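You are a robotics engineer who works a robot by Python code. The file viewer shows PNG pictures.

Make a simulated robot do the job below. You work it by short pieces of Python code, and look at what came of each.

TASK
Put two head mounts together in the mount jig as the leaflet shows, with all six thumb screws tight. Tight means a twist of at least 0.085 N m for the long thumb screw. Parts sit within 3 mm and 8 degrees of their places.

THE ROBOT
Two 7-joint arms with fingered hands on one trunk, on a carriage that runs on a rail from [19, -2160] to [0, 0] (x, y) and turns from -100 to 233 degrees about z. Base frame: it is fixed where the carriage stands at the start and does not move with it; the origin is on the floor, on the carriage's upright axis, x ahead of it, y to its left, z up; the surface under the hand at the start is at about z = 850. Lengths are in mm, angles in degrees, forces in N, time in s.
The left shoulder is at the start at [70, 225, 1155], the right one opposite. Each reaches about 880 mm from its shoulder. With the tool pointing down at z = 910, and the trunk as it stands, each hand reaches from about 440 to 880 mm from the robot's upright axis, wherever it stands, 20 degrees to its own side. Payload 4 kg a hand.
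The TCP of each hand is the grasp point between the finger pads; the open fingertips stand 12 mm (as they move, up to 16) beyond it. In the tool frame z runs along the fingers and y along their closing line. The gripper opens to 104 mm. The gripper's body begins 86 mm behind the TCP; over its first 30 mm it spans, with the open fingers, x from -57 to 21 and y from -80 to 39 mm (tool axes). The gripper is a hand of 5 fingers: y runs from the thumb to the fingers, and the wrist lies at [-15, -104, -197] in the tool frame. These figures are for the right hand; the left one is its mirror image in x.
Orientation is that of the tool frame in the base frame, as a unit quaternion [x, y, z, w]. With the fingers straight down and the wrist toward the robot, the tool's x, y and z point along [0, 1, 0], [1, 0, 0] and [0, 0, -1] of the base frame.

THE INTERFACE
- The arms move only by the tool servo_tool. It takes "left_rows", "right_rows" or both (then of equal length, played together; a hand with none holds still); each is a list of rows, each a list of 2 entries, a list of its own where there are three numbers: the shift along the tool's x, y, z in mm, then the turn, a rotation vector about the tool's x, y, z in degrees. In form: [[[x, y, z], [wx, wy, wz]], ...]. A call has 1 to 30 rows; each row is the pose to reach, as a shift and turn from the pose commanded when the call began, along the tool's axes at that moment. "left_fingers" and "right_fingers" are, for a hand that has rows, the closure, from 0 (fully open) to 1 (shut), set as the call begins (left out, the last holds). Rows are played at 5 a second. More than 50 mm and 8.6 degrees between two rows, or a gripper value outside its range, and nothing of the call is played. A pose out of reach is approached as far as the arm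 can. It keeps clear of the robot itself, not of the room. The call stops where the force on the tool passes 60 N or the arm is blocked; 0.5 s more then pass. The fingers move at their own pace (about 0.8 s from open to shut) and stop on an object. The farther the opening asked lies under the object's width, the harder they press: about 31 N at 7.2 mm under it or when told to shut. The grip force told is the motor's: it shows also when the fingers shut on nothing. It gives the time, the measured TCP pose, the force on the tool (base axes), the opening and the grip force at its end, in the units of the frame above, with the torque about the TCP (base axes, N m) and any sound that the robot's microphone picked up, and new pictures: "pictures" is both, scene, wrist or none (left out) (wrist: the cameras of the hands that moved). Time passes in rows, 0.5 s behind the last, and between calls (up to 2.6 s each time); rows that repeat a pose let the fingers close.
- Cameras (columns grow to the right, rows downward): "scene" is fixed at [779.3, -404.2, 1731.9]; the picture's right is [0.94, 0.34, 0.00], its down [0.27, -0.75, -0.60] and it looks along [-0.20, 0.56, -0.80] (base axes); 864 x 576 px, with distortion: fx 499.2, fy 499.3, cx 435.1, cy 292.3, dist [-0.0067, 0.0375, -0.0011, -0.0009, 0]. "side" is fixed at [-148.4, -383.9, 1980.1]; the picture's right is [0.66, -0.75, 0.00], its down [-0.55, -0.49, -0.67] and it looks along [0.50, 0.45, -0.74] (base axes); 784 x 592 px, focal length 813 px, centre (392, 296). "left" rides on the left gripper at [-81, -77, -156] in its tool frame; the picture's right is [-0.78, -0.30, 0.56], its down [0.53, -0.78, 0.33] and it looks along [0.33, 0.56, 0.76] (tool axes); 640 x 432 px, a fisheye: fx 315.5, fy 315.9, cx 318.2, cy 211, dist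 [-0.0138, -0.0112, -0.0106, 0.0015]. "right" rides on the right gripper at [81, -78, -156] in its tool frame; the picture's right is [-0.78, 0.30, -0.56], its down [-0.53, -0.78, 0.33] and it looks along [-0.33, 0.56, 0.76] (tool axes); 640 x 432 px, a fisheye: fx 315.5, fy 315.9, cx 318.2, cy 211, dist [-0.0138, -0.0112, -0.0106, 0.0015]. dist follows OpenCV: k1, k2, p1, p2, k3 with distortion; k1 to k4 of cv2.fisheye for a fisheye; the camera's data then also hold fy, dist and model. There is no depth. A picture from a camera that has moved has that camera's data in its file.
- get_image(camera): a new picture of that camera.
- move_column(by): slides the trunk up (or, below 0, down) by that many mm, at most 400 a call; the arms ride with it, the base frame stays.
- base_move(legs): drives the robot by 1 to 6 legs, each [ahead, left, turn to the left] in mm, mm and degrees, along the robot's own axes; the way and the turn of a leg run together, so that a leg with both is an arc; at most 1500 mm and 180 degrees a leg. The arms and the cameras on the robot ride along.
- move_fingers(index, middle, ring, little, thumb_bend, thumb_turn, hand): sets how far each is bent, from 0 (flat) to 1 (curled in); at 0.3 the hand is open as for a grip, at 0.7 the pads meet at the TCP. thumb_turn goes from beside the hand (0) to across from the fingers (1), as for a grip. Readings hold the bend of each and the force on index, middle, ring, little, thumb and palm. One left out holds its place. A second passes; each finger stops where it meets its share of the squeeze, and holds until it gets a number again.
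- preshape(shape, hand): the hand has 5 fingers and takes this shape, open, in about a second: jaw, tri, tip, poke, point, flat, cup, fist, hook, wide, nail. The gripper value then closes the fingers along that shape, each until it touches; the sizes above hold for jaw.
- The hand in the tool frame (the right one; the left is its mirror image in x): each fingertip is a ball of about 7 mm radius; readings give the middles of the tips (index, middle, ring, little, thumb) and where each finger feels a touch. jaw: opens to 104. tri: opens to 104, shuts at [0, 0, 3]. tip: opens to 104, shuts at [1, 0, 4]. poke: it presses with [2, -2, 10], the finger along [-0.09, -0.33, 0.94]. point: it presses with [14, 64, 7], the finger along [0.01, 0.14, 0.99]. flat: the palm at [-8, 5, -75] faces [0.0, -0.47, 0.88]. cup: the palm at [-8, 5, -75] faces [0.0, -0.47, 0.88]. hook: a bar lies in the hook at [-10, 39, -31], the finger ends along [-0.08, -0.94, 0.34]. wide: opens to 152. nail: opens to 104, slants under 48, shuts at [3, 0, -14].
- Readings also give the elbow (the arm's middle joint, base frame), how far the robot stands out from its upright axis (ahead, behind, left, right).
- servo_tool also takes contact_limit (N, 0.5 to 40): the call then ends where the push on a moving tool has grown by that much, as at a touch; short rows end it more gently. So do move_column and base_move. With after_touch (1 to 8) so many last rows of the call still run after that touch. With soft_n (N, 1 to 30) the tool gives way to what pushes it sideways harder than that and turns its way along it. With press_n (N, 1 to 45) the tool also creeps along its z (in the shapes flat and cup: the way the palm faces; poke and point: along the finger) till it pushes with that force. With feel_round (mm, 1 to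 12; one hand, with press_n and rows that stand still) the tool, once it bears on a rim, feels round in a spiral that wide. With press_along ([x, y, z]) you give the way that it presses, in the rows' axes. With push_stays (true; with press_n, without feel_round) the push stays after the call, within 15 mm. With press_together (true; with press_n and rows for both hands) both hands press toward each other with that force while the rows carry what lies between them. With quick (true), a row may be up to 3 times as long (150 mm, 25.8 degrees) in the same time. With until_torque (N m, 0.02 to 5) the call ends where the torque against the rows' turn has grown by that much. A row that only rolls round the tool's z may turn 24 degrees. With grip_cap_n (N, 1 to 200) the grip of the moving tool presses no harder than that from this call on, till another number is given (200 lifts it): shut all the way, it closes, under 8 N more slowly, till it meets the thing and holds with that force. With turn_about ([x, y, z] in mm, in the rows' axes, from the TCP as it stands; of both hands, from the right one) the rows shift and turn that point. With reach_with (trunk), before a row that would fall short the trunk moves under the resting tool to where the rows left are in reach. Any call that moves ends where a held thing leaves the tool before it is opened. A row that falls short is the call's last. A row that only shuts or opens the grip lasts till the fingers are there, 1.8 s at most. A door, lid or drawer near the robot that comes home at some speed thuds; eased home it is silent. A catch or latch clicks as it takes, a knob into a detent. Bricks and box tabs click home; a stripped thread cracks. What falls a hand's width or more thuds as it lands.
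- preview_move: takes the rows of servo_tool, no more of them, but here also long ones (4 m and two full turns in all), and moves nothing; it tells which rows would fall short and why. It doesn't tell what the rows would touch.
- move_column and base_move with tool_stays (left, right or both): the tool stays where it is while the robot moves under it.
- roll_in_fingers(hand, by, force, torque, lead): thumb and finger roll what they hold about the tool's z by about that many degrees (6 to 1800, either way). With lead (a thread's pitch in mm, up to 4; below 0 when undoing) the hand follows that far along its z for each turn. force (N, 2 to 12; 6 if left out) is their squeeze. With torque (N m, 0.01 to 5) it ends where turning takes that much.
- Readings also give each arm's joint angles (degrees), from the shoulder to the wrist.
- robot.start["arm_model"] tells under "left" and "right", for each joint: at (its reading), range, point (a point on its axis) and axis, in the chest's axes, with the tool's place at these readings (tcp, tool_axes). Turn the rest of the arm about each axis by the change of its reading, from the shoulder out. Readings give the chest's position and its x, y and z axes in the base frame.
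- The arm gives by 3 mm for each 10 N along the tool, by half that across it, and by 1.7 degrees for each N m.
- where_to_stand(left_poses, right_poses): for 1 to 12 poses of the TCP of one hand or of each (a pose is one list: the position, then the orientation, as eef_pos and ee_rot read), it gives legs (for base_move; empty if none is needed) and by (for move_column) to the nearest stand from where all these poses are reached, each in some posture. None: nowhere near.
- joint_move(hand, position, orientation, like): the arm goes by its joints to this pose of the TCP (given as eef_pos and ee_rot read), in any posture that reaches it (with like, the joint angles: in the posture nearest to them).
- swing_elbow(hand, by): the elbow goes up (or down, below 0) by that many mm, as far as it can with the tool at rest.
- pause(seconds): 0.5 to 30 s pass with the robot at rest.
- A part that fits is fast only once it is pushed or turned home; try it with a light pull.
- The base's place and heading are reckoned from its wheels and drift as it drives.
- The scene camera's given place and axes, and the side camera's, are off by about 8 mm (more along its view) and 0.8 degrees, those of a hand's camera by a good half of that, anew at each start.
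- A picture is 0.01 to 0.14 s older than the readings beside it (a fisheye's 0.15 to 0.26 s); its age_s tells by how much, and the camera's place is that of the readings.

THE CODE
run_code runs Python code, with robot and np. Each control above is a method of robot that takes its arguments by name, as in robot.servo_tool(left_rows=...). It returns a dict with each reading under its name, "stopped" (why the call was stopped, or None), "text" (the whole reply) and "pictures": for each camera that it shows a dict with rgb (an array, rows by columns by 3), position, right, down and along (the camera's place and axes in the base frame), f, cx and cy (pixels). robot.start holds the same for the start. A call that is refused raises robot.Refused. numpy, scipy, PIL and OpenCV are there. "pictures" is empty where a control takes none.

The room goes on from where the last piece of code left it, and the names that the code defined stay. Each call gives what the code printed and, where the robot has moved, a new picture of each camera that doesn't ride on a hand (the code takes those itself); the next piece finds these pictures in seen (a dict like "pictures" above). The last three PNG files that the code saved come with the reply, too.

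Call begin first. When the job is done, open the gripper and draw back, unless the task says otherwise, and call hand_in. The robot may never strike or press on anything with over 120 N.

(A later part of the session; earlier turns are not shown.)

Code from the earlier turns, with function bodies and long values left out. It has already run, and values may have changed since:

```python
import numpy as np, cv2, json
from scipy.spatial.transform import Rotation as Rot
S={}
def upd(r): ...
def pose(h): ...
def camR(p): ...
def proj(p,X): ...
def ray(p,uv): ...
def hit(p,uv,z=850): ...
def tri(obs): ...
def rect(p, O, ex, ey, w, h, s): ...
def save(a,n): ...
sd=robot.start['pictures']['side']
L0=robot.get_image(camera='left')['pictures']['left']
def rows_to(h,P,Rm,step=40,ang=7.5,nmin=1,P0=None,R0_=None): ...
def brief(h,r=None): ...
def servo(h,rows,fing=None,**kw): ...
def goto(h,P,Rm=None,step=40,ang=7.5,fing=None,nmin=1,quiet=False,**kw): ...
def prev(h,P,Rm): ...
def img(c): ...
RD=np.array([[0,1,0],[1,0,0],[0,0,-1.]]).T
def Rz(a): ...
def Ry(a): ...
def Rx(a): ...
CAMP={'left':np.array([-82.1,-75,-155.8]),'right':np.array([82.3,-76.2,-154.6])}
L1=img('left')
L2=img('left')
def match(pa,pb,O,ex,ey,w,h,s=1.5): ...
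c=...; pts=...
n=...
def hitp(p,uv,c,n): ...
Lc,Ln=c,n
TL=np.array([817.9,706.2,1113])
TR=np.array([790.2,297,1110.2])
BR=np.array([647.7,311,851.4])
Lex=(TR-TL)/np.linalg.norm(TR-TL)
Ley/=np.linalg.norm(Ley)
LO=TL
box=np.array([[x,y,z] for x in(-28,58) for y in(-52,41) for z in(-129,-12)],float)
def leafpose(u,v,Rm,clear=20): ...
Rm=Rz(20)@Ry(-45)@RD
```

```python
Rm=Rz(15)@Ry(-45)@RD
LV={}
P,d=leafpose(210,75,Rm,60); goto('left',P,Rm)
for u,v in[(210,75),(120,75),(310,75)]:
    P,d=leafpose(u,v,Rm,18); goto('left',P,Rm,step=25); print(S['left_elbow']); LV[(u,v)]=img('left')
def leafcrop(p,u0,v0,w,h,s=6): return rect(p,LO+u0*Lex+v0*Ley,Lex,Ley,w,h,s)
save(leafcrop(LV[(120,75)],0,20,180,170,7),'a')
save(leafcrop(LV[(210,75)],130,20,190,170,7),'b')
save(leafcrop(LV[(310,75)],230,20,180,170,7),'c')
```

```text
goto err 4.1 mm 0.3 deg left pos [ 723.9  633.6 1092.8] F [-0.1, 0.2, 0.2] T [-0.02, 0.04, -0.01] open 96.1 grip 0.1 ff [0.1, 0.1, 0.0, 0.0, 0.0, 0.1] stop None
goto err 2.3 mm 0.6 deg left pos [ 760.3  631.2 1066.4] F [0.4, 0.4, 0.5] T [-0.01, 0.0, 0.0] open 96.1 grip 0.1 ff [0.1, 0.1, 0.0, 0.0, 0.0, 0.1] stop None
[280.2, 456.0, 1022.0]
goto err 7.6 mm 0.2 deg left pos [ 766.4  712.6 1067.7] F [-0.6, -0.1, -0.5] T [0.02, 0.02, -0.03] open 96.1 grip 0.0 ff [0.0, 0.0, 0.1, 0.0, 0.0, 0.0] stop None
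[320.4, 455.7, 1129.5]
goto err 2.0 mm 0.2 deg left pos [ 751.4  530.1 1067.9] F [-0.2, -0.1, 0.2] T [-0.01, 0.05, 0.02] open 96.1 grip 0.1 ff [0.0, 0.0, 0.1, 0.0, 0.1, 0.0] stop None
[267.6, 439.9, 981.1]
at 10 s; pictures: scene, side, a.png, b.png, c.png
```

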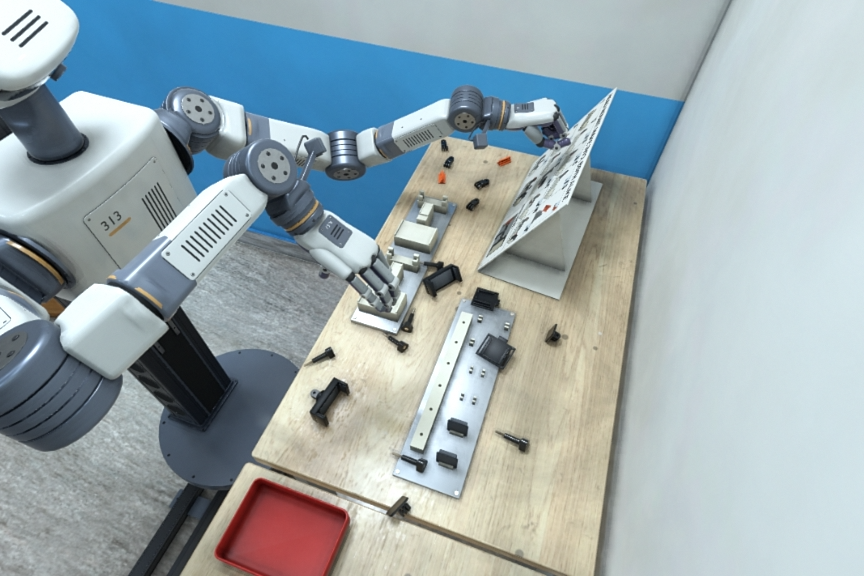

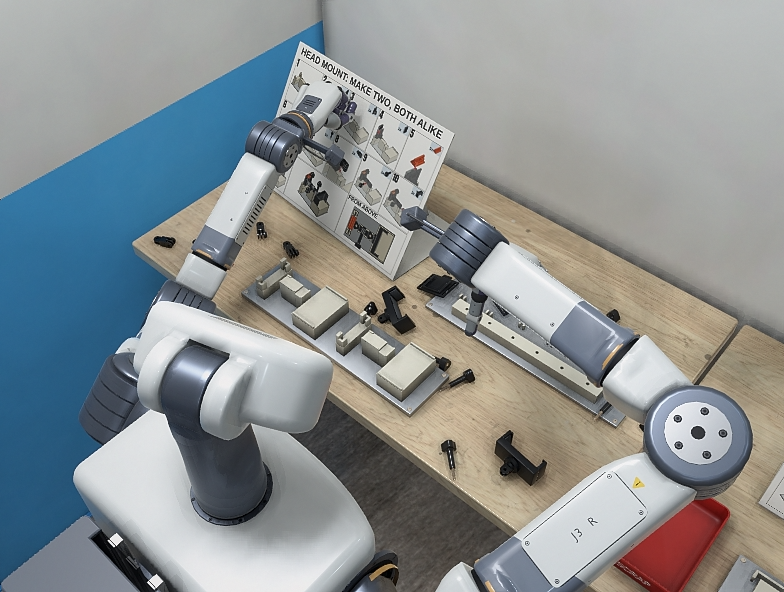

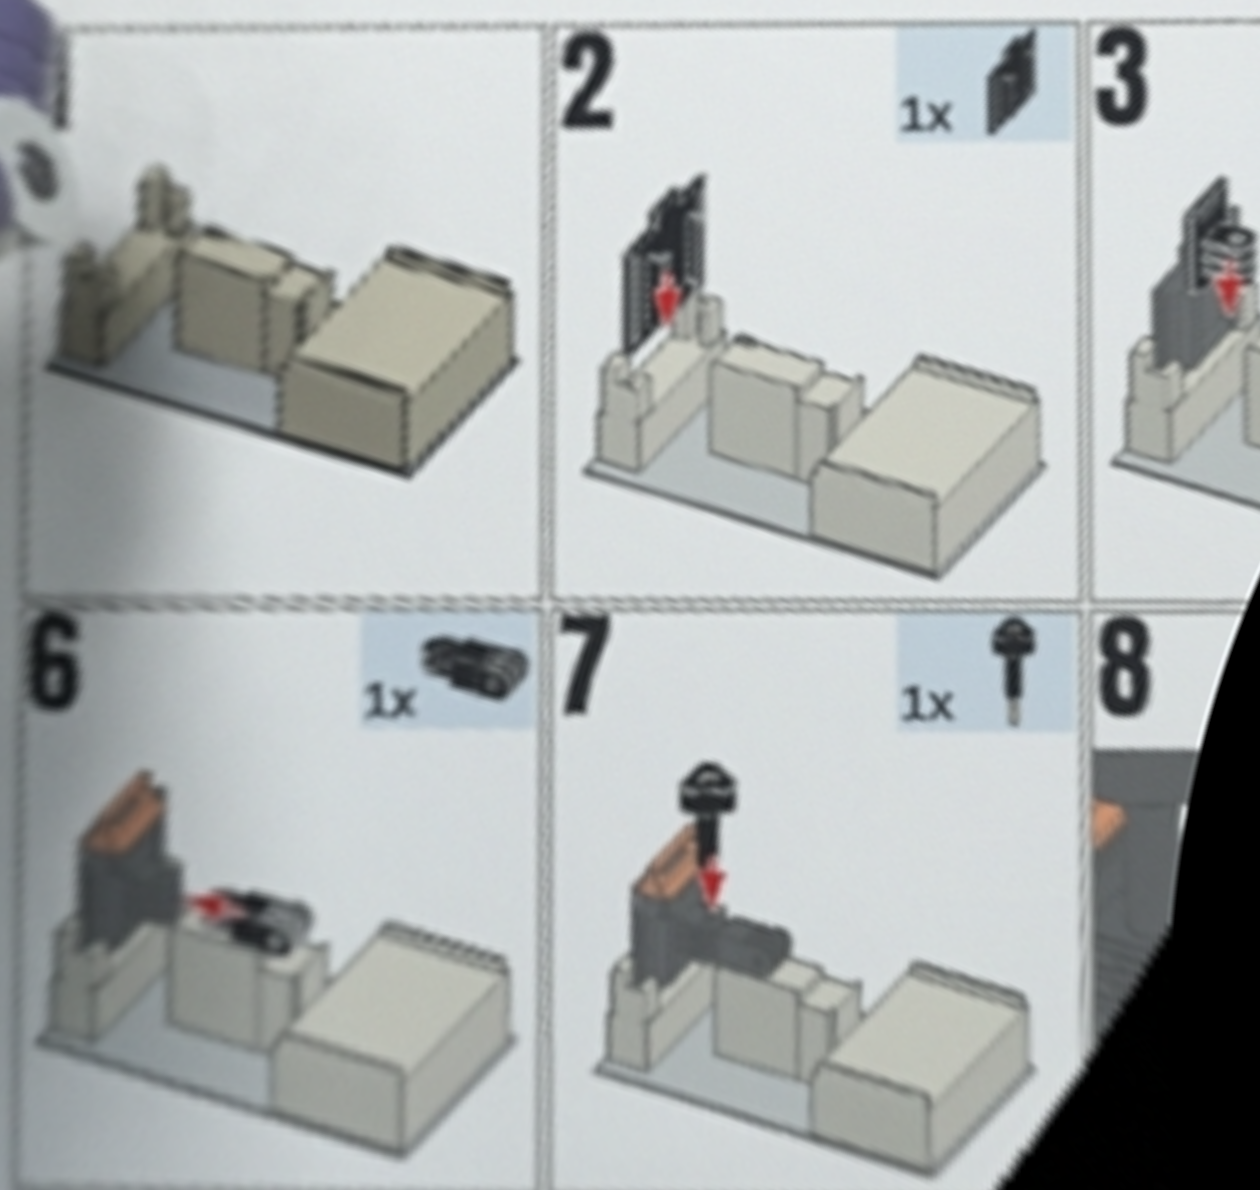

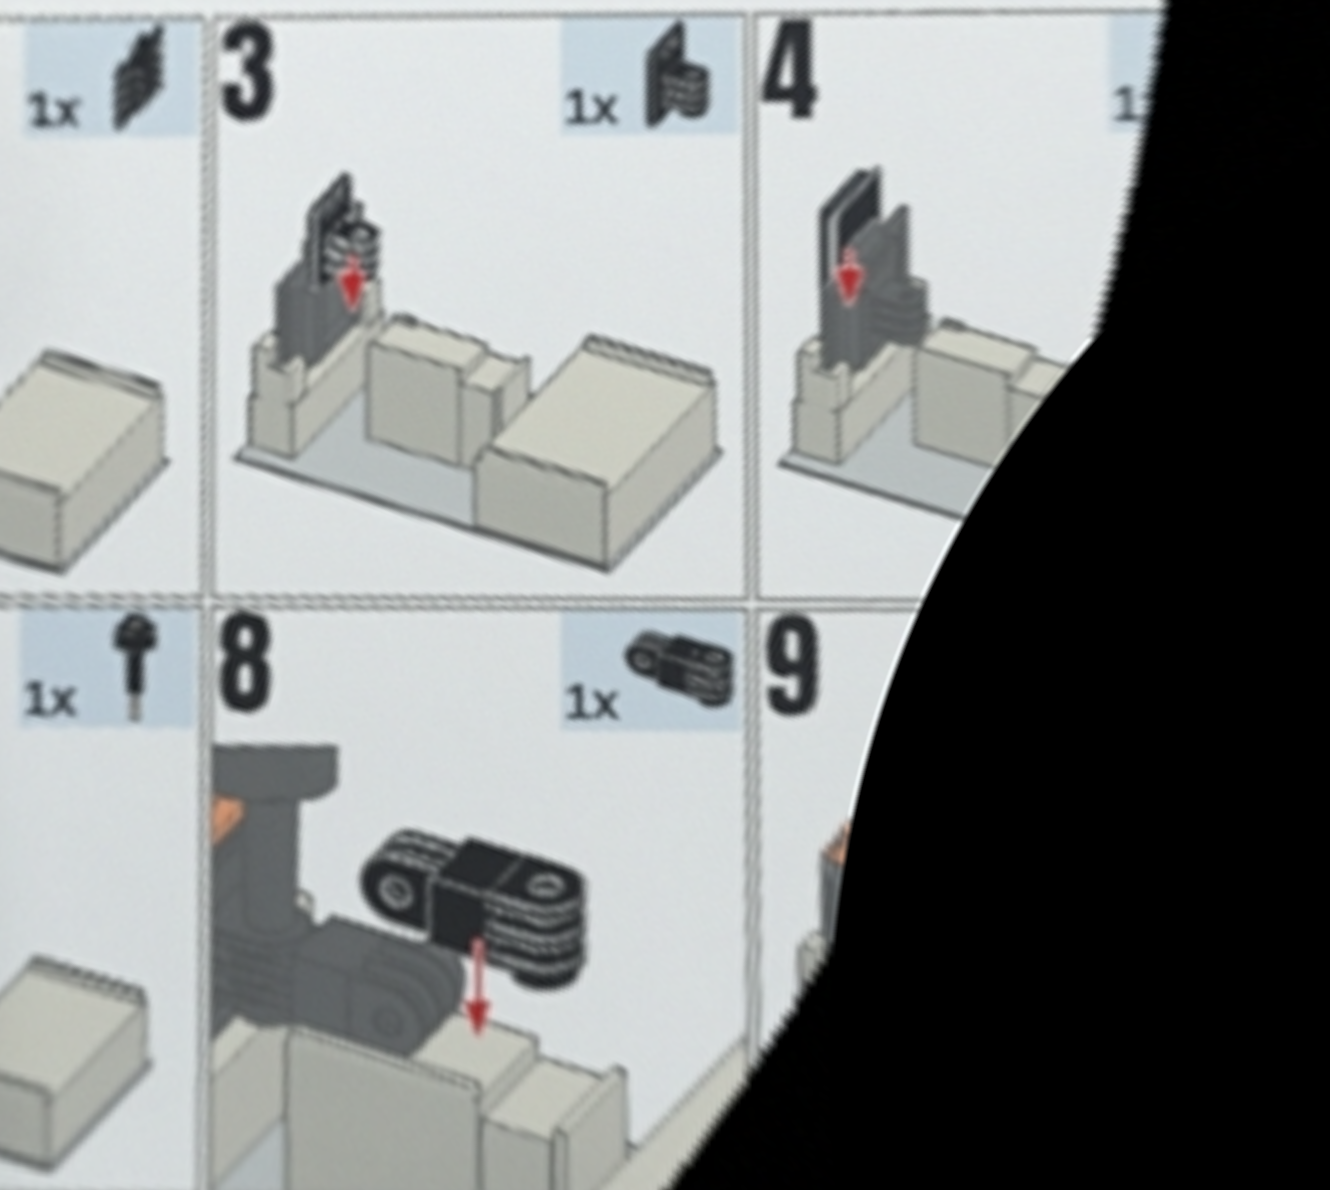

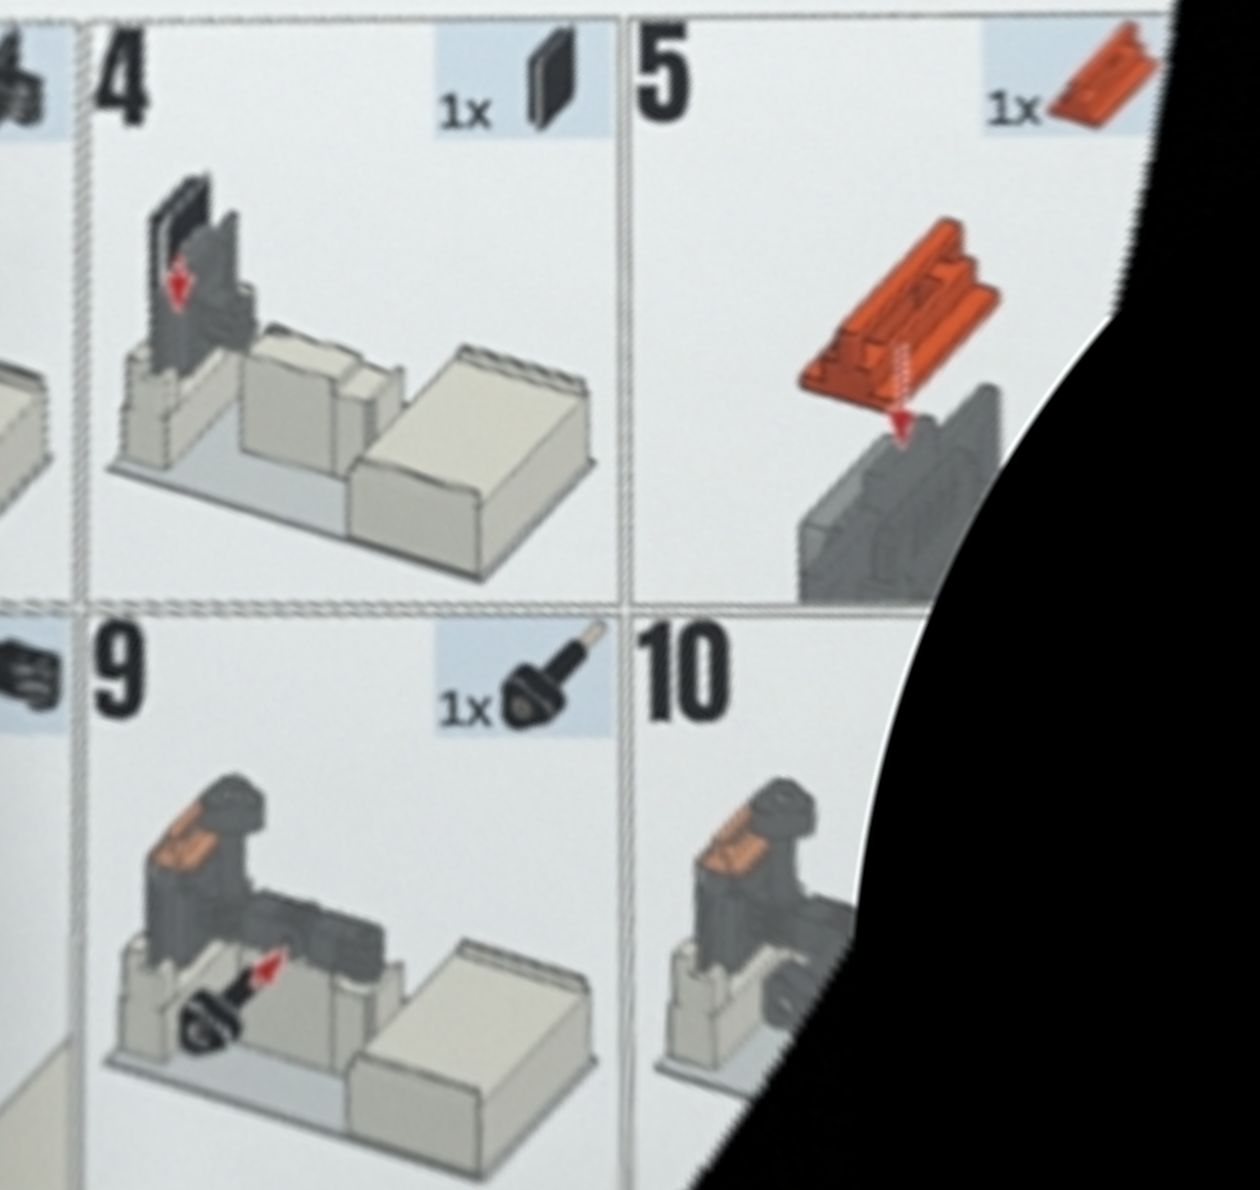

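```python
P,d=leafpose(310,75,Rm,70); goto('left',P,Rm)
upd(robot.swing_elbow(hand='left',by=120)); print(S['left_elbow'])
Rm=Rz(15)@Ry(-33)@RD
for u,v,cl in[(340,150,60),(340,150,18),(320,200,18),(200,200,18),(130,200,18)]:
    P,d=leafpose(u,v,Rm,cl); print(P,d); goto('left',P,Rm,step=25); print(S['left_elbow']); LV[(u,v)]=img('left')
    if S['left_elbow'][2]<1020: upd(robot.swing_elbow(hand='left',by=60))
save(leafcrop(LV[(340,150)],230,20,180,180,7),'a')
save(leafcrop(LV[(320,200)],230,110,180,180,7),'b')
save(leafcrop(LV[(130,200)],0,110,240,180,6),'c')
```

```text
goto err 2.4 mm 0.2 deg left pos [ 707.4  535.4 1091.7] F [0.8, -0.9, 0.1] T [0.0, -0.03, 0.04] open 96.1 grip 0.2 ff [0.0, 0.0, 0.0, 0.1, 0.0, 0.0] stop None
[186.2, 542.3, 1092.4]
[653.451 502.511 995.204] 218.23972340021226
goto err 1.3 mm 0.3 deg left pos [652.9 503.2 994.3] F [0.2, -0.1, 0.5] T [0.02, 0.03, 0.01] open 96.1 grip 0.0 ff [0.0, 0.0, 0.1, 0.0, 0.0, 0.0] stop None
[151.9, 548.5, 1095.7]
[690.132 500.166 974.88 ] 176.23972340021226
goto err 3.2 mm 0.4 deg left pos [690.2 497.  974.9] F [-0.1, 0.4, 0.6] T [-0.01, -0.03, -0.03] open 96.1 grip 0.1 ff [0.1, 0.0, 0.1, 0.0, 0.0, 0.0] stop None
[183.1, 531.7, 1073.4]
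[667.362 522.052 931.262] 176.23972340021226
goto err 1.7 mm 0.4 deg left pos [667.4 522.6 932.9] F [-0.4, -0.5, -0.5] T [0.0, 0.01, 0.02] open 96.1 grip 0.1 ff [0.1, 0.0, 0.1, 0.0, 0.1, 0.0] stop None
[161.5, 542.5, 1066.2]
[675.467 641.775 932.081] 176.23972340021226
goto err 2.3 mm 0.4 deg left pos [674.8 640.9 930.1] F [-0.1, 0.6, -0.2] T [0.0, 0.0, -0.01] open 96.1 grip 0.2 ff [0.1, 0.0, 0.0, 0.1, 0.0, 0.1] stop None
[170.8, 542.1, 1094.9]
[680.194 711.613 932.559] 176.23972340021226
goto err 2.1 mm 0.3 deg left pos [679.7 712.9 934.2] F [0.5, 0.0, 0.1] T [0.0, 0.05, 0.0] open 96.1 grip 0.1 ff [0.1, 0.0, 0.0, 0.0, 0.0, 0.0] stop None
[204.7, 531.7, 1087.2]
at 19 s; pictures: scene, side, a.png, b.png, c.png
```

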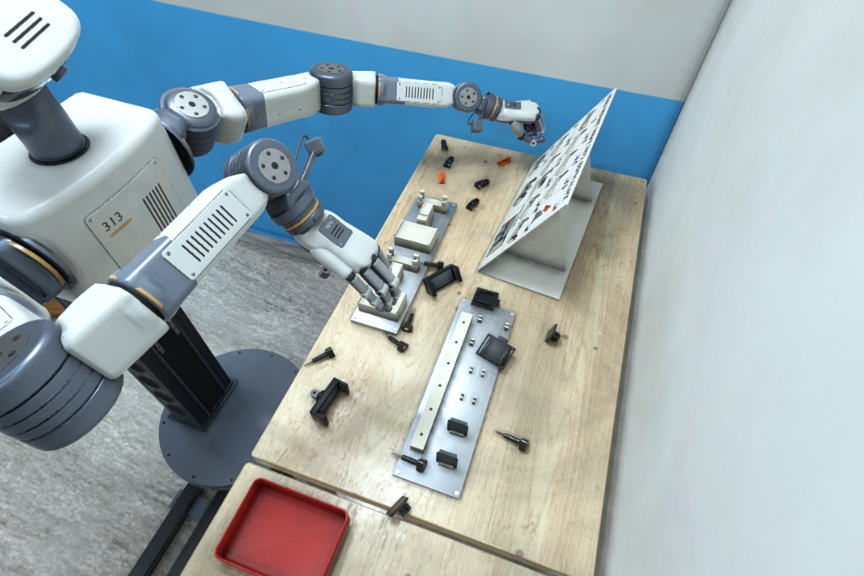

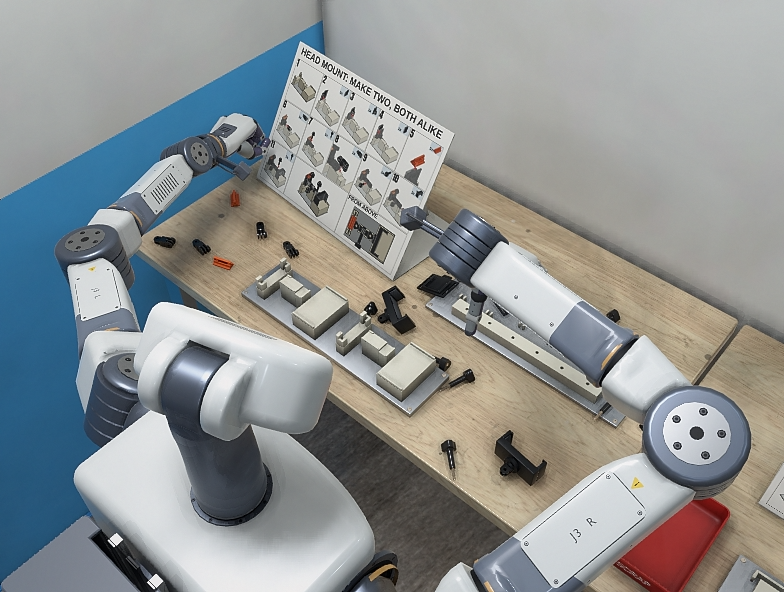

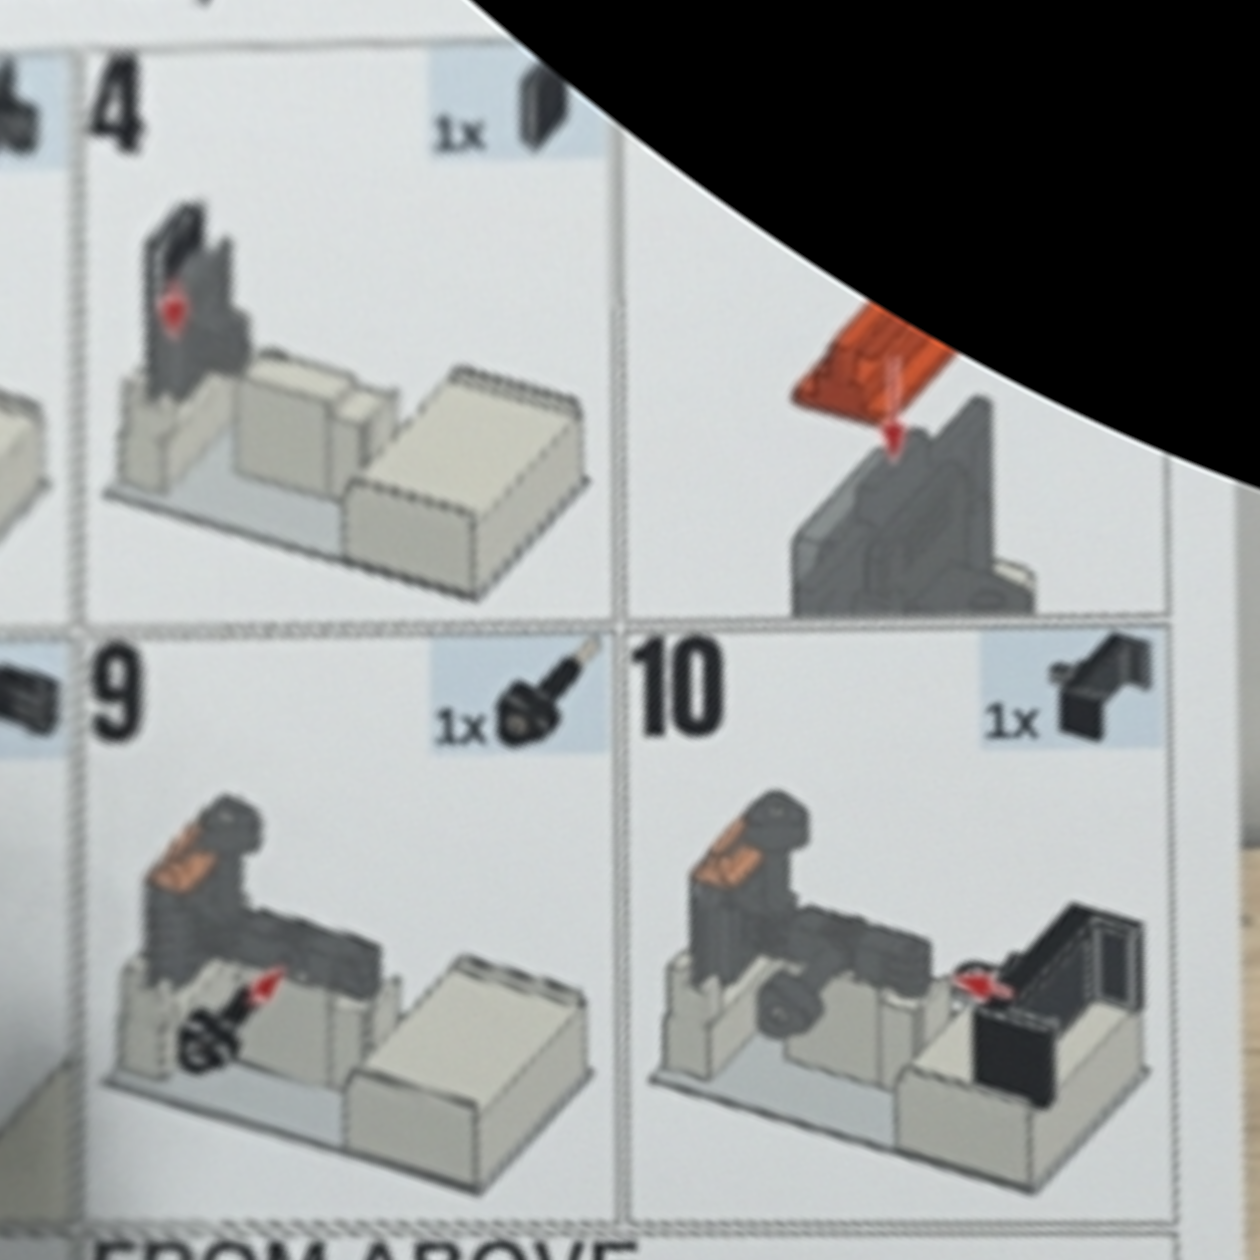

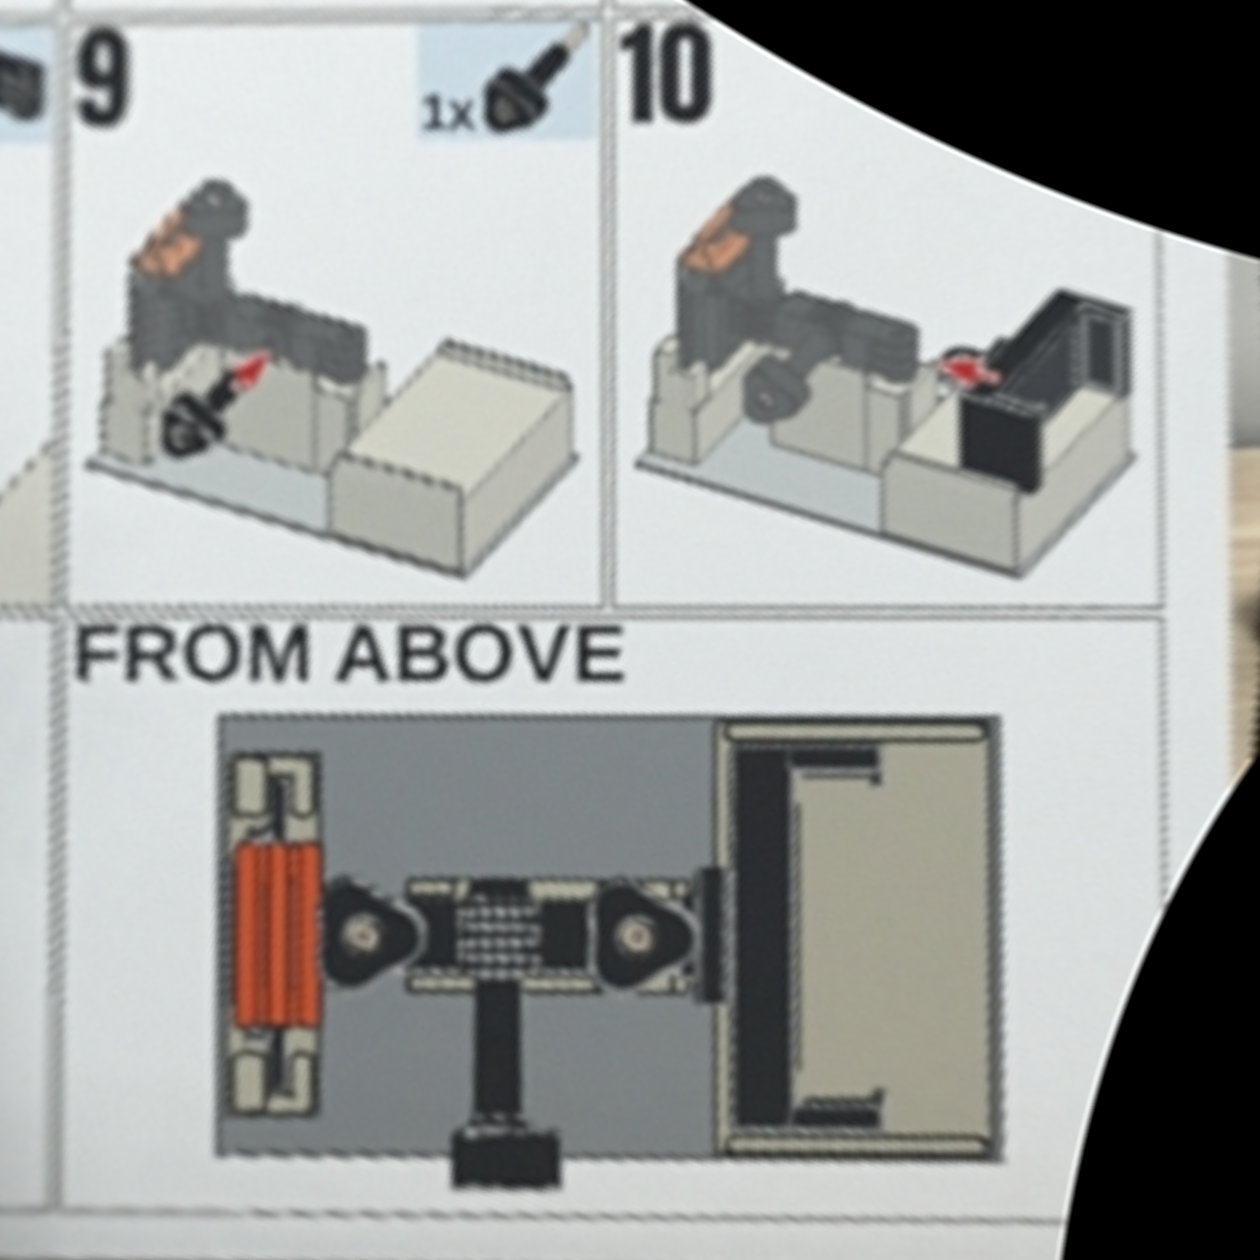

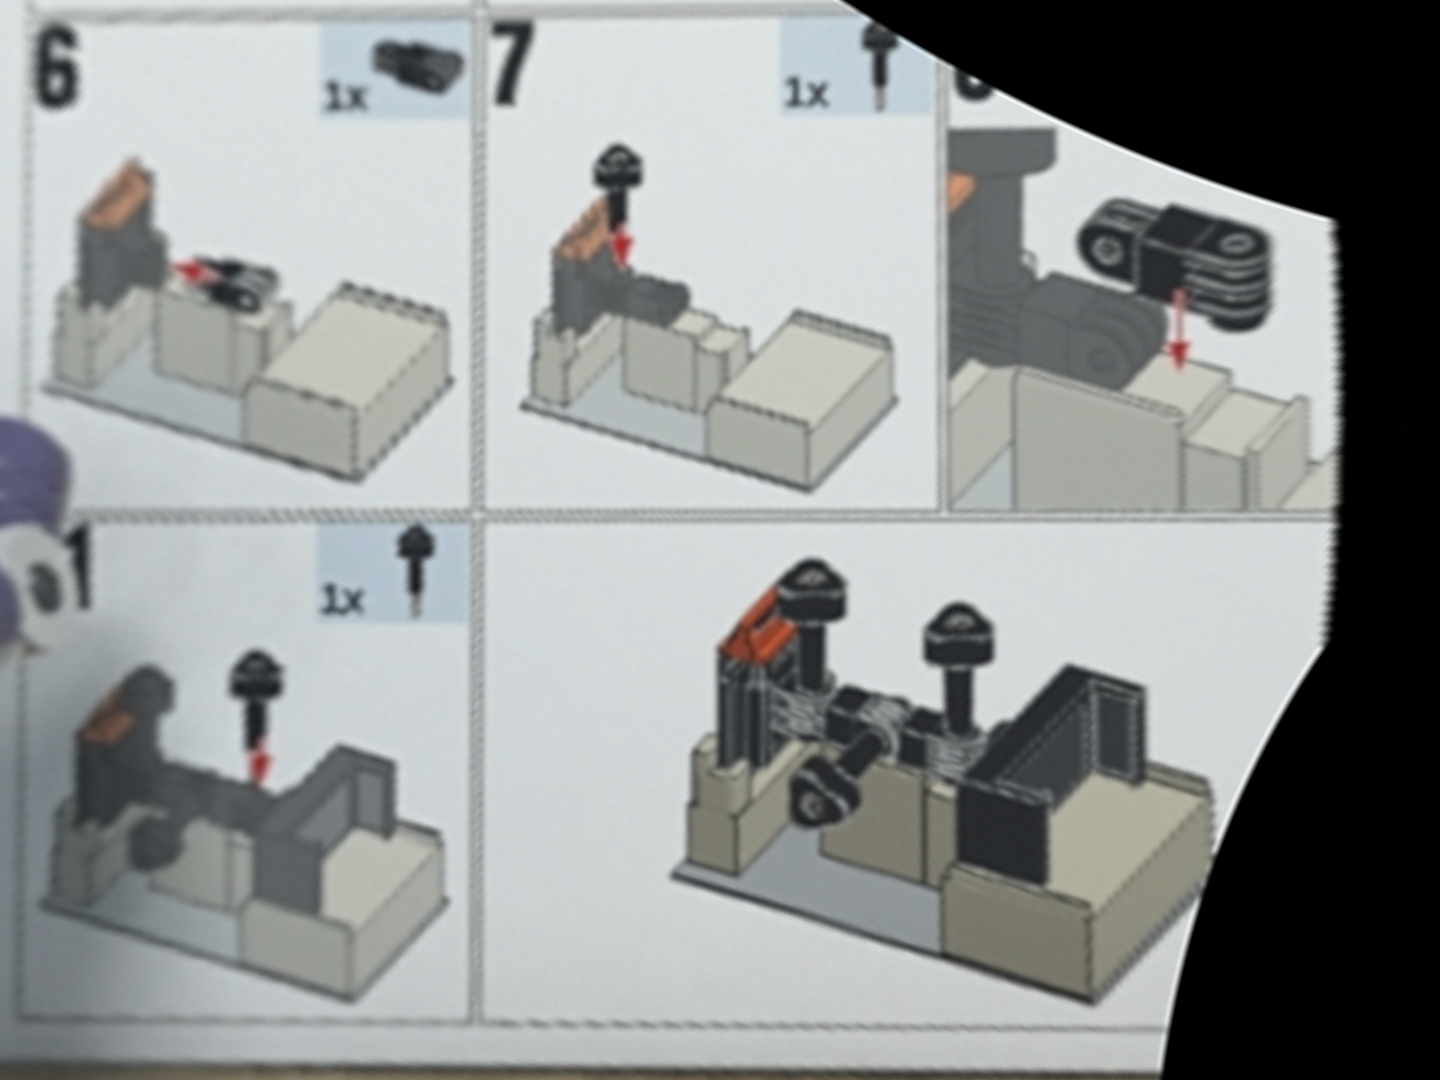

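```python
PICS=[]
def img(c,tag=''):
    r=robot.get_image(camera=c); p=r['pictures'][c]; p=dict(p); p['cam']=c; p['tag']=tag
    if c in('left','right'):
        p['P'],p['R']=pose(c); p['tips']=np.array(S[c+'_fingertips']); p['q']=list(S[c+'_joint angles']); p['chest']=list(S['chest position'])
    p['id']=len(PICS); PICS.append(p); return p
goto('left',[600,700,990],Rz(10)@Ry(-15)@RD)
V=[]
for P,Rm in [([540,760,930],Rz(0)@RD),([520,680,930],Rz(0)@RD),([540,600,950],Rz(0)@RD),([520,500,960],Rz(0)@RD),([500,400,960],Rz(0)@RD),([520,330,970],Rz(0)@RD)]:
    goto('left',P,Rm); p=img('left'); V.append(p); print(p['R'].T@(p['position']-p['P']), Rot.from_matrix(p['R'].T@camR(p)).as_rotvec(degrees=True),S['left_elbow'])
def grid(ps,n=2,s=1.0):
    a=[p['rgb'] if isinstance(p,dict) else p for p in ps]
    H=max(x.shape[0] for x in a); W=max(x.shape[1] for x in a)
    a=[np.pad(x,((0,H-x.shape[0]),(0,W-x.shape[1]),(0,0))) for x in a]
    while len(a)%n: a.append(np.zeros_like(a[0]))
    g=np.vstack([np.hstack(a[i:i+n]) for i in range(0,len(a),n)])
    return cv2.resize(g,None,fx=s,fy=s,interpolation=cv2.INTER_CUBIC) if s!=1 else g
save(grid(V),'a')
```

```text
goto err 1.9 mm 0.2 deg left pos [600.9 701.7 989.9] F [0.0, -0.2, 0.0] T [-0.01, 0.02, -0.04] open 96.1 grip 0.1 ff [0.1, 0.1, 0.0, 0.0, 0.0, 0.0] stop None
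goto err 2.1 mm 0.3 deg left pos [539.7 758.3 931.2] F [-0.2, 0.2, 0.6] T [0.02, 0.03, 0.0] open 96.1 grip 0.0 ff [0.0, 0.1, 0.1, 0.0, 0.1, 0.0] stop None
[ -81.591  -76.934 -156.137] [ -38.602  -38.552 -143.487] [236.8, 520.5, 1133.8]
goto err 1.1 mm 0.0 deg left pos [519.9 679.4 929.1] F [0.4, 0.8, 0.1] T [0.03, -0.03, 0.03] open 96.1 grip 0.1 ff [0.0, 0.1, 0.1, 0.1, 0.0, 0.0] stop None
[ -79.2  -77.2 -156.2] [ -38.608  -38.573 -143.6  ] [124.8, 560.8, 1137.3]
goto err 2.4 mm 0.0 deg left pos [541.7 601.7 950.3] F [-0.6, 0.1, 0.8] T [0.0, 0.0, -0.05] open 96.1 grip 0.1 ff [0.1, 0.0, 0.0, 0.1, 0.0, 0.1] stop None
[ -80.6  -78.8 -155.8] [ -38.566  -38.548 -143.651] [121.4, 560.5, 1141.4]
goto err 3.8 mm 0.1 deg left pos [516.3 499.8 959.1] F [0.6, -1.0, -0.1] T [0.04, 0.01, 0.02] open 96.1 grip 0.1 ff [0.0, 0.1, 0.0, 0.0, 0.0, 0.0] stop None
[ -82.181  -76.281 -154.624] [ -38.746  -38.486 -143.703] [95.6, 563.7, 1152.6]
goto err 2.7 mm 0.2 deg left pos [501.  398.1 961.6] F [0.3, 0.0, 1.2] T [0.03, -0.01, 0.0] open 96.1 grip 0.2 ff [0.0, 0.0, 0.0, 0.0, 0.0, 0.2] stop None
[ -81.803  -76.951 -155.376] [ -38.612  -38.311 -143.578] [116.2, 559.8, 1143.2]
goto err 0.7 mm 0.5 deg left pos [519.7 330.  970.6] F [-0.6, -0.5, 0.5] T [-0.03, -0.01, 0.03] open 96.1 grip 0.1 ff [0.0, 0.0, 0.0, 0.0, 0.1, 0.0] stop None
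[ -82.476  -77.266 -155.756] [ -38.506  -38.461 -143.874] [173.1, 548.0, 1130.1]
at 28 s; pictures: scene, side, a.png
```

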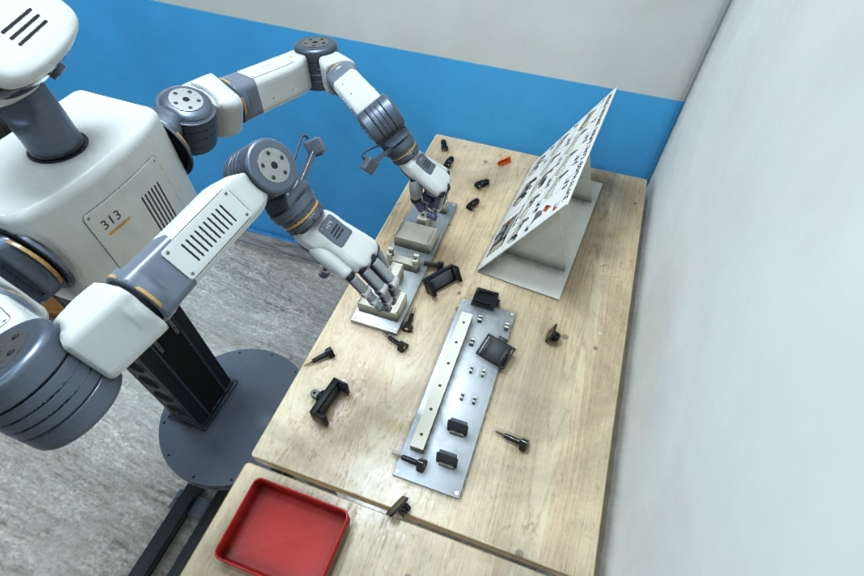

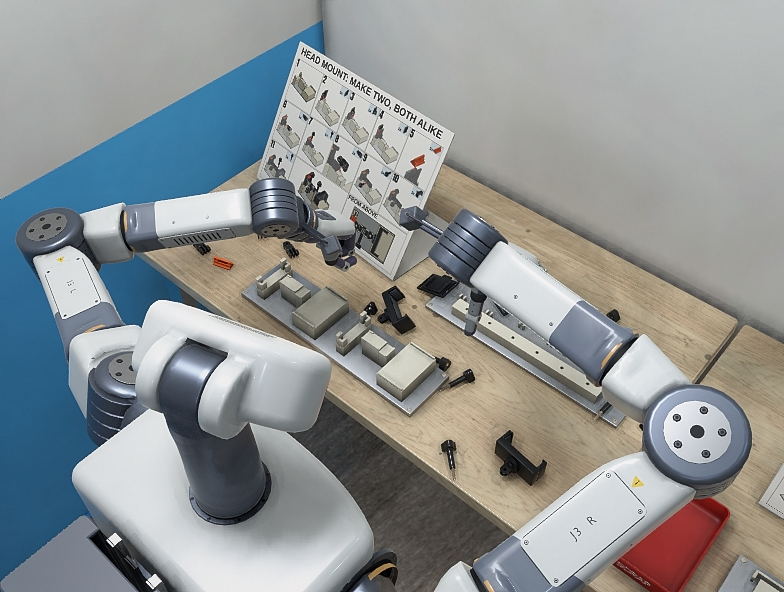

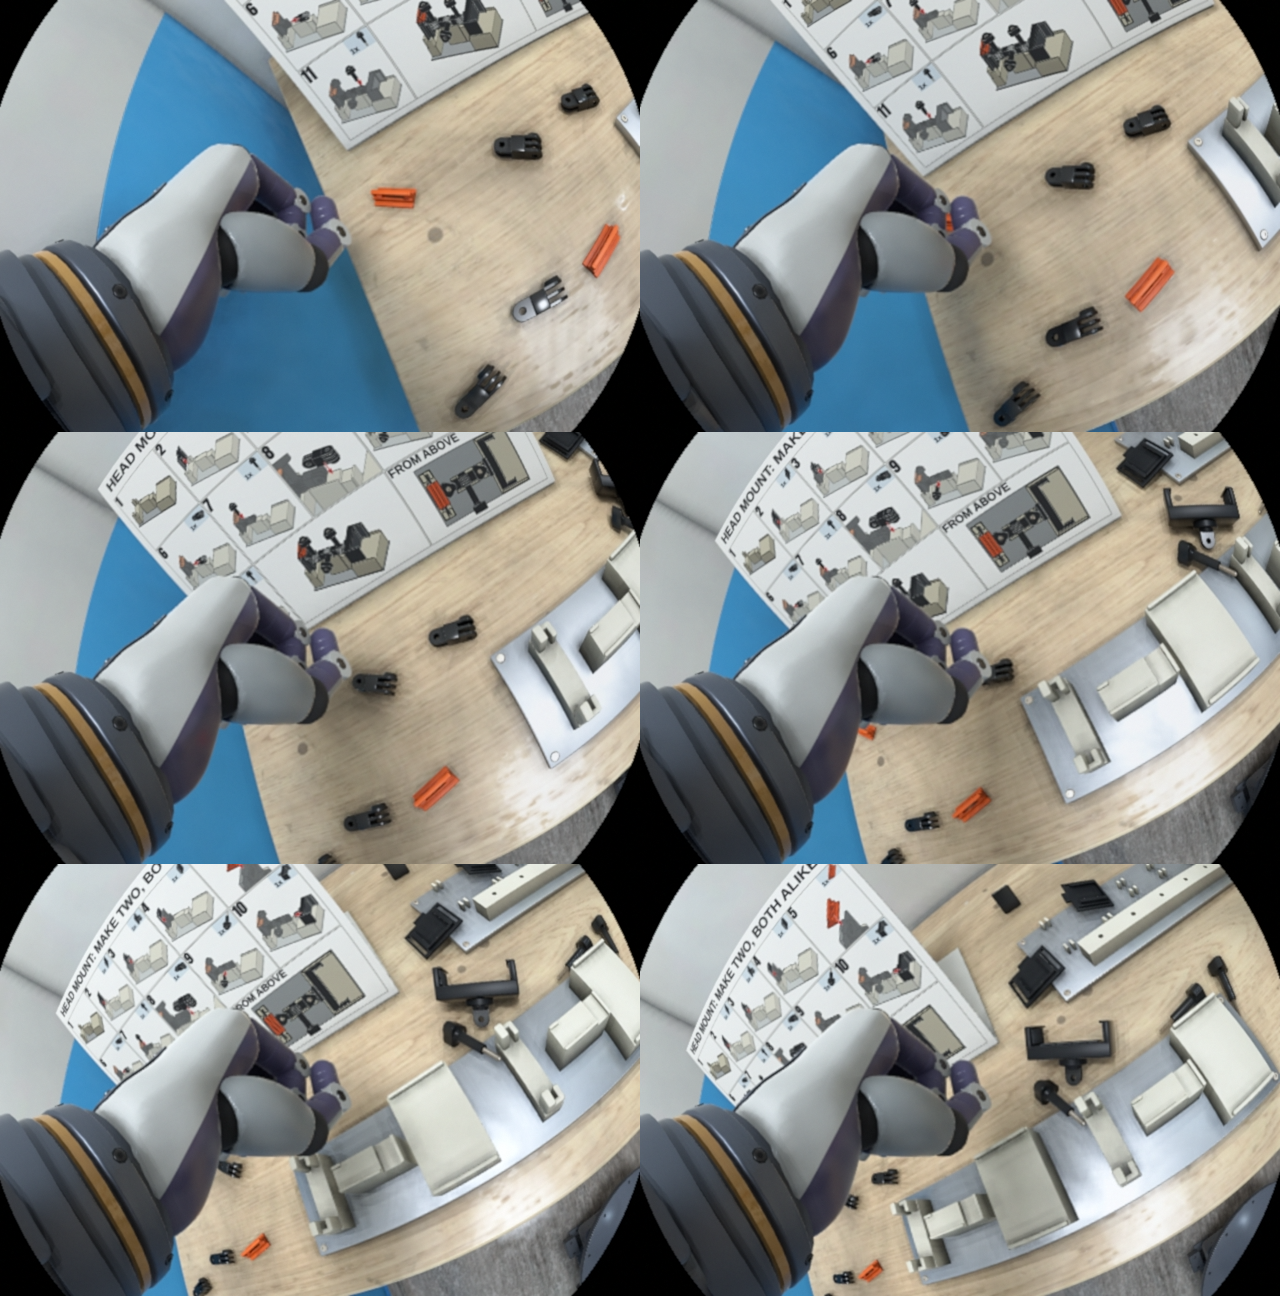

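```python
out=[]
for i in range(8):
    d=[10,0,0] if i%2==0 else [-10,0,0]
    r=servo('left',[[d,[0,0,0]]]*2); p=img('left'); 
    print(S['left_eef_pos'],p['position'],p['along'],S['left_ee_rot'],S['left_joint angles'],S['chest position'])
print(r['text'])
```

```text
[520.2, 339.6, 969.7] [ 443.6  258.3 1125.3] [ 0.554  0.328 -0.765] [0.71, 0.704, -0.002, -0.001] [69.2, 76.3, -64.9, 118.9, 63.3, -69.0, 44.3] [-0.8, 0.3, 1160.4]
[519.3, 328.7, 970.5] [ 442.1  248.8 1125.1] [ 0.553  0.329 -0.765] [0.71, 0.704, -0.002, -0.001] [69.2, 75.1, -64.9, 119.6, 62.4, -70.2, 45.9] [-1.1, 0.6, 1160.4]
[520.3, 340.8, 969.7] [ 441.9  260.3 1126.3] [ 0.554  0.329 -0.765] [0.71, 0.704, -0.002, -0.001] [68.9, 76.4, -64.7, 118.7, 63.4, -68.9, 44.0] [-0.4, -0.4, 1159.4]
[519.9, 330.0, 969.8] [ 443.3  248.7 1125.4] [ 0.553  0.33  -0.765] [0.71, 0.704, -0.002, -0.001] [68.9, 75.1, -64.6, 119.5, 62.3, -70.0, 45.8] [-0.3, -0.6, 1159.4]
[521.2, 340.6, 968.5] [ 442.4  259.7 1124.5] [ 0.554  0.33  -0.765] [0.71, 0.704, -0.002, -0.001] [68.5, 76.3, -64.4, 118.7, 63.2, -68.9, 44.1] [0.0, 0.8, 1158.5]
[520.6, 331.2, 969.9] [ 442.1  249.7 1125.4] [ 0.554  0.329 -0.765] [0.71, 0.704, -0.002, -0.001] [68.6, 75.2, -64.4, 119.6, 62.3, -70.1, 45.7] [0.0, 0.6, 1158.5]
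[518.9, 341.9, 969.8] [ 442.5  260.6 1125.3] [ 0.555  0.329 -0.764] [0.71, 0.704, -0.002, -0.001] [68.3, 76.5, -64.1, 118.8, 63.3, -68.9, 44.0] [-0.4, 1.2, 1158.5]
[518.9, 330.0, 969.2] [ 441.7  249.6 1124. ] [ 0.554  0.329 -0.764] [0.71, 0.704, -0.002, -0.001] [68.4, 75.1, -64.1, 119.6, 62.3, -70.2, 45.7] [-0.1, 0.8, 1158.5]
time: 33.5
left_eef_pos: [518.9, 330.0, 969.2]
left_ee_rot: [0.71, 0.704, -0.002, -0.001]
left_wrist_force: [-0.2, 0.2, -0.7]
left_wrist_torque: [0.02, -0.01, -0.01]
left_opening: 96.1
left_grip_force: 0.0
left_shape: fist
left_bend: [1.0, 1.0, 1.0, 1.0, 0.86, 0.84]
left_finger forces: [0.1, 0.1, 0.1, 0.0, 0.0, 0.1]
left_fingertips: [[-5.5, -4.6, -57.8], [8.8, -6.8, -56.8], [25.2, -9.9, -63.3], [36.8, -9.7, -67.5], [-20.0, 17.8, -20.8]]
left_joint angles: [68.4, 75.1, -64.1, 119.6, 62.3, -70.2, 45.7]
left_elbow: [172.2, 547.3, 1128.4]
right_eef_pos: [520.8, 8.6, 1115.8]
right_ee_rot: [0.707, 0.707, 0.0, -0.001]
right_wrist_force: [-0.6, -0.8, -0.5]
right_wrist_torque: [0.0, -0.02, -0.01]
right_opening: 103.7
right_grip_force: 0.0
right_shape: jaw
right_bend: [0.3, 0.3, 0.3, 0.3, 0.3, 0.97]
right_finger forces: [0.0, 0.0, 0.0, 0.1, 0.0, 0.1]
right_fingertips: [[6.4, 58.2, 3.0], [-10.8, 59.6, 4.0], [-28.0, 59.1, 0.2], [-42.6, 57.0, -19.1], [-0.1, -59.7, 2.0]]
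right_joint angles: [113.2, 20.0, -89.2, 104.2, -103.5, 89.4, -95.9]
right_elbow: [367.8, -323.2, 1287.7]
left joints allow a turn about the tool's z of: [200.0, -130.0]
trunk travel left (down, up): [-654.0, 286.0]
robot x, y, heading: [-0.7, -0.2, -0.2]
stands out: [597.0, 228.0, 621.0, 2381.0]
chest position: [-0.1, 0.8, 1158.5]
chest axes: [[1.0, 0.0, -0.0001], [0.0, 1.0, 0.0002], [0.0001, -0.0002, 1.0]]
at 33 s; pictures: scene, side
```

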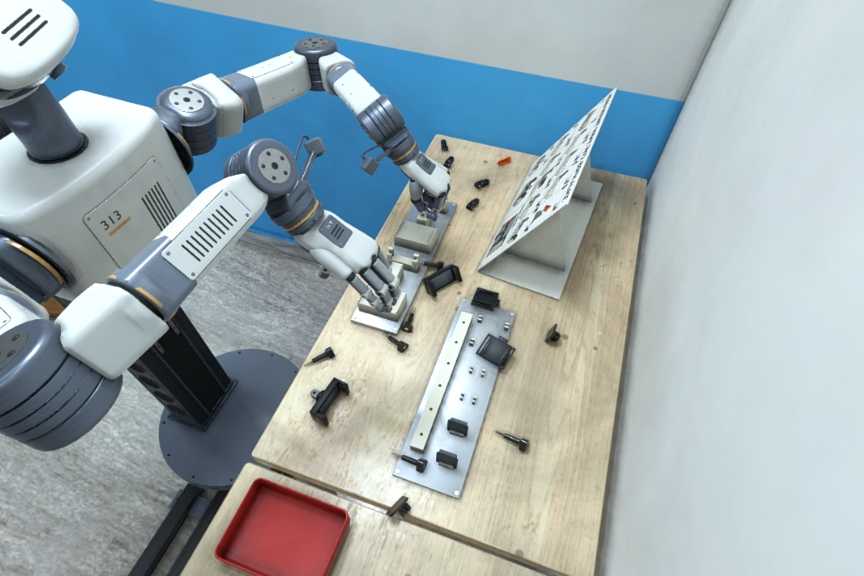

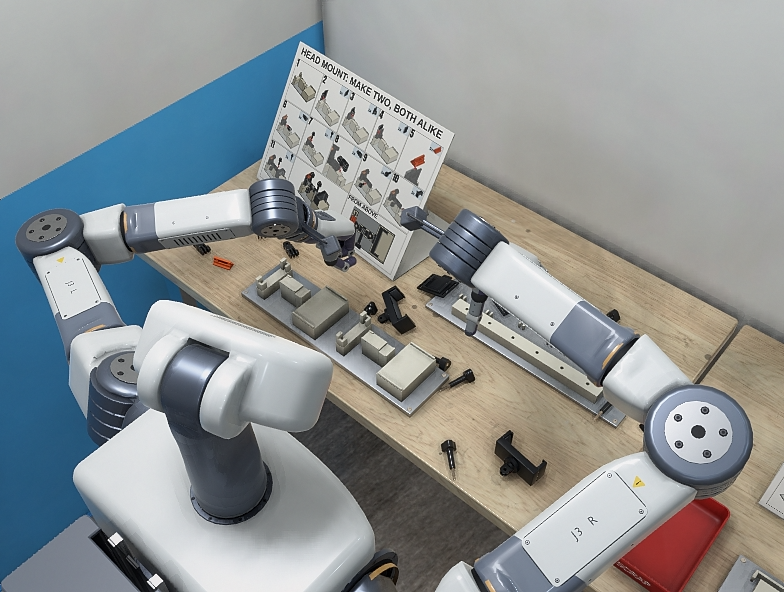

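```python
CMD={}
def sync(h,n=1):
    CMD[h]=pose(h)
sync('left'); sync('right')
def mv(h,P,Rm=None,step=40,ang=7.5,fing=None,nmin=1,hold=0,quiet=True,**kw):
    # move from the tracked commanded pose
    P=np.array(P,float)
    if Rm is None: Rm=CMD[h][1]
    while True:
        P0,R0_=CMD[h]
        rows=rows_to(h,P,Rm,step,ang,nmin,P0,R0_); full=len(rows)+hold<=30
        rows=rows+[rows[-1]]*hold if full else rows[:min(30,len(rows)-1) if len(rows)<=30 else 30]
        r=servo(h,rows,fing,**kw)
        CMD[h]=(P0+R0_@np.array(rows[-1][0]),R0_@Rot.from_rotvec(rows[-1][1],degrees=True).as_matrix())
        if r['stopped'] or full: break
    P1,R1=pose(h)
    e=np.linalg.norm(P1-CMD[h][0]); ea=np.degrees(Rot.from_matrix(R1.T@CMD[h][1]).magnitude())
    if r['stopped'] or e>3.5 or ea>1.2 or 'press_n' in kw or 'soft_n' in kw:
        print('[resync] err %.1f mm %.1f deg'%(e,ea),end=' '); brief(h); sync(h)
    elif not quiet: brief(h)
    return r
V=[]
for P,Rm in [([520,400,950],Rz(-30)@RD),([560,440,950],Rz(-50)@RD),([540,480,945],Rz(-15)@Ry(-15)@RD),([480,520,945],Rz(25)@RD),([450,480,950],Rz(40)@Ry(-10)@RD),([520,520,945],Rx(15)@RD),([520,460,945],Rx(-15)@RD),([470,560,945],Ry(15)@RD)]:
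    print(prev('left',P,Rm)[:100].split('\n')[0])
    mv('left',P,Rm); p=img('left'); V.append(p); print(S['left_elbow'],S['left_eef_pos'])
save(grid(V),'a')
```

```text
every row is in reach
[131.8, 557.7, 1140.6] [522.5, 401.0, 949.6]
every row is in reach
[186.3, 543.8, 1123.6] [560.8, 441.6, 950.4]
every row is in reach
[83.7, 564.4, 1161.4] [541.4, 481.1, 945.2]
every row is in reach
[69.0, 566.3, 1171.9] [480.9, 521.0, 943.9]
every row is in reach
[65.6, 563.8, 1177.1] [451.6, 480.8, 948.6]
every row is in reach
[106.5, 564.4, 1150.1] [521.0, 520.6, 944.0]
every row is in reach
[97.9, 565.4, 1152.2] [521.0, 462.2, 945.1]
every row is in reach
[99.9, 561.9, 1154.7] [469.9, 562.3, 945.7]
at 44 s; pictures: scene, side, a.png
```

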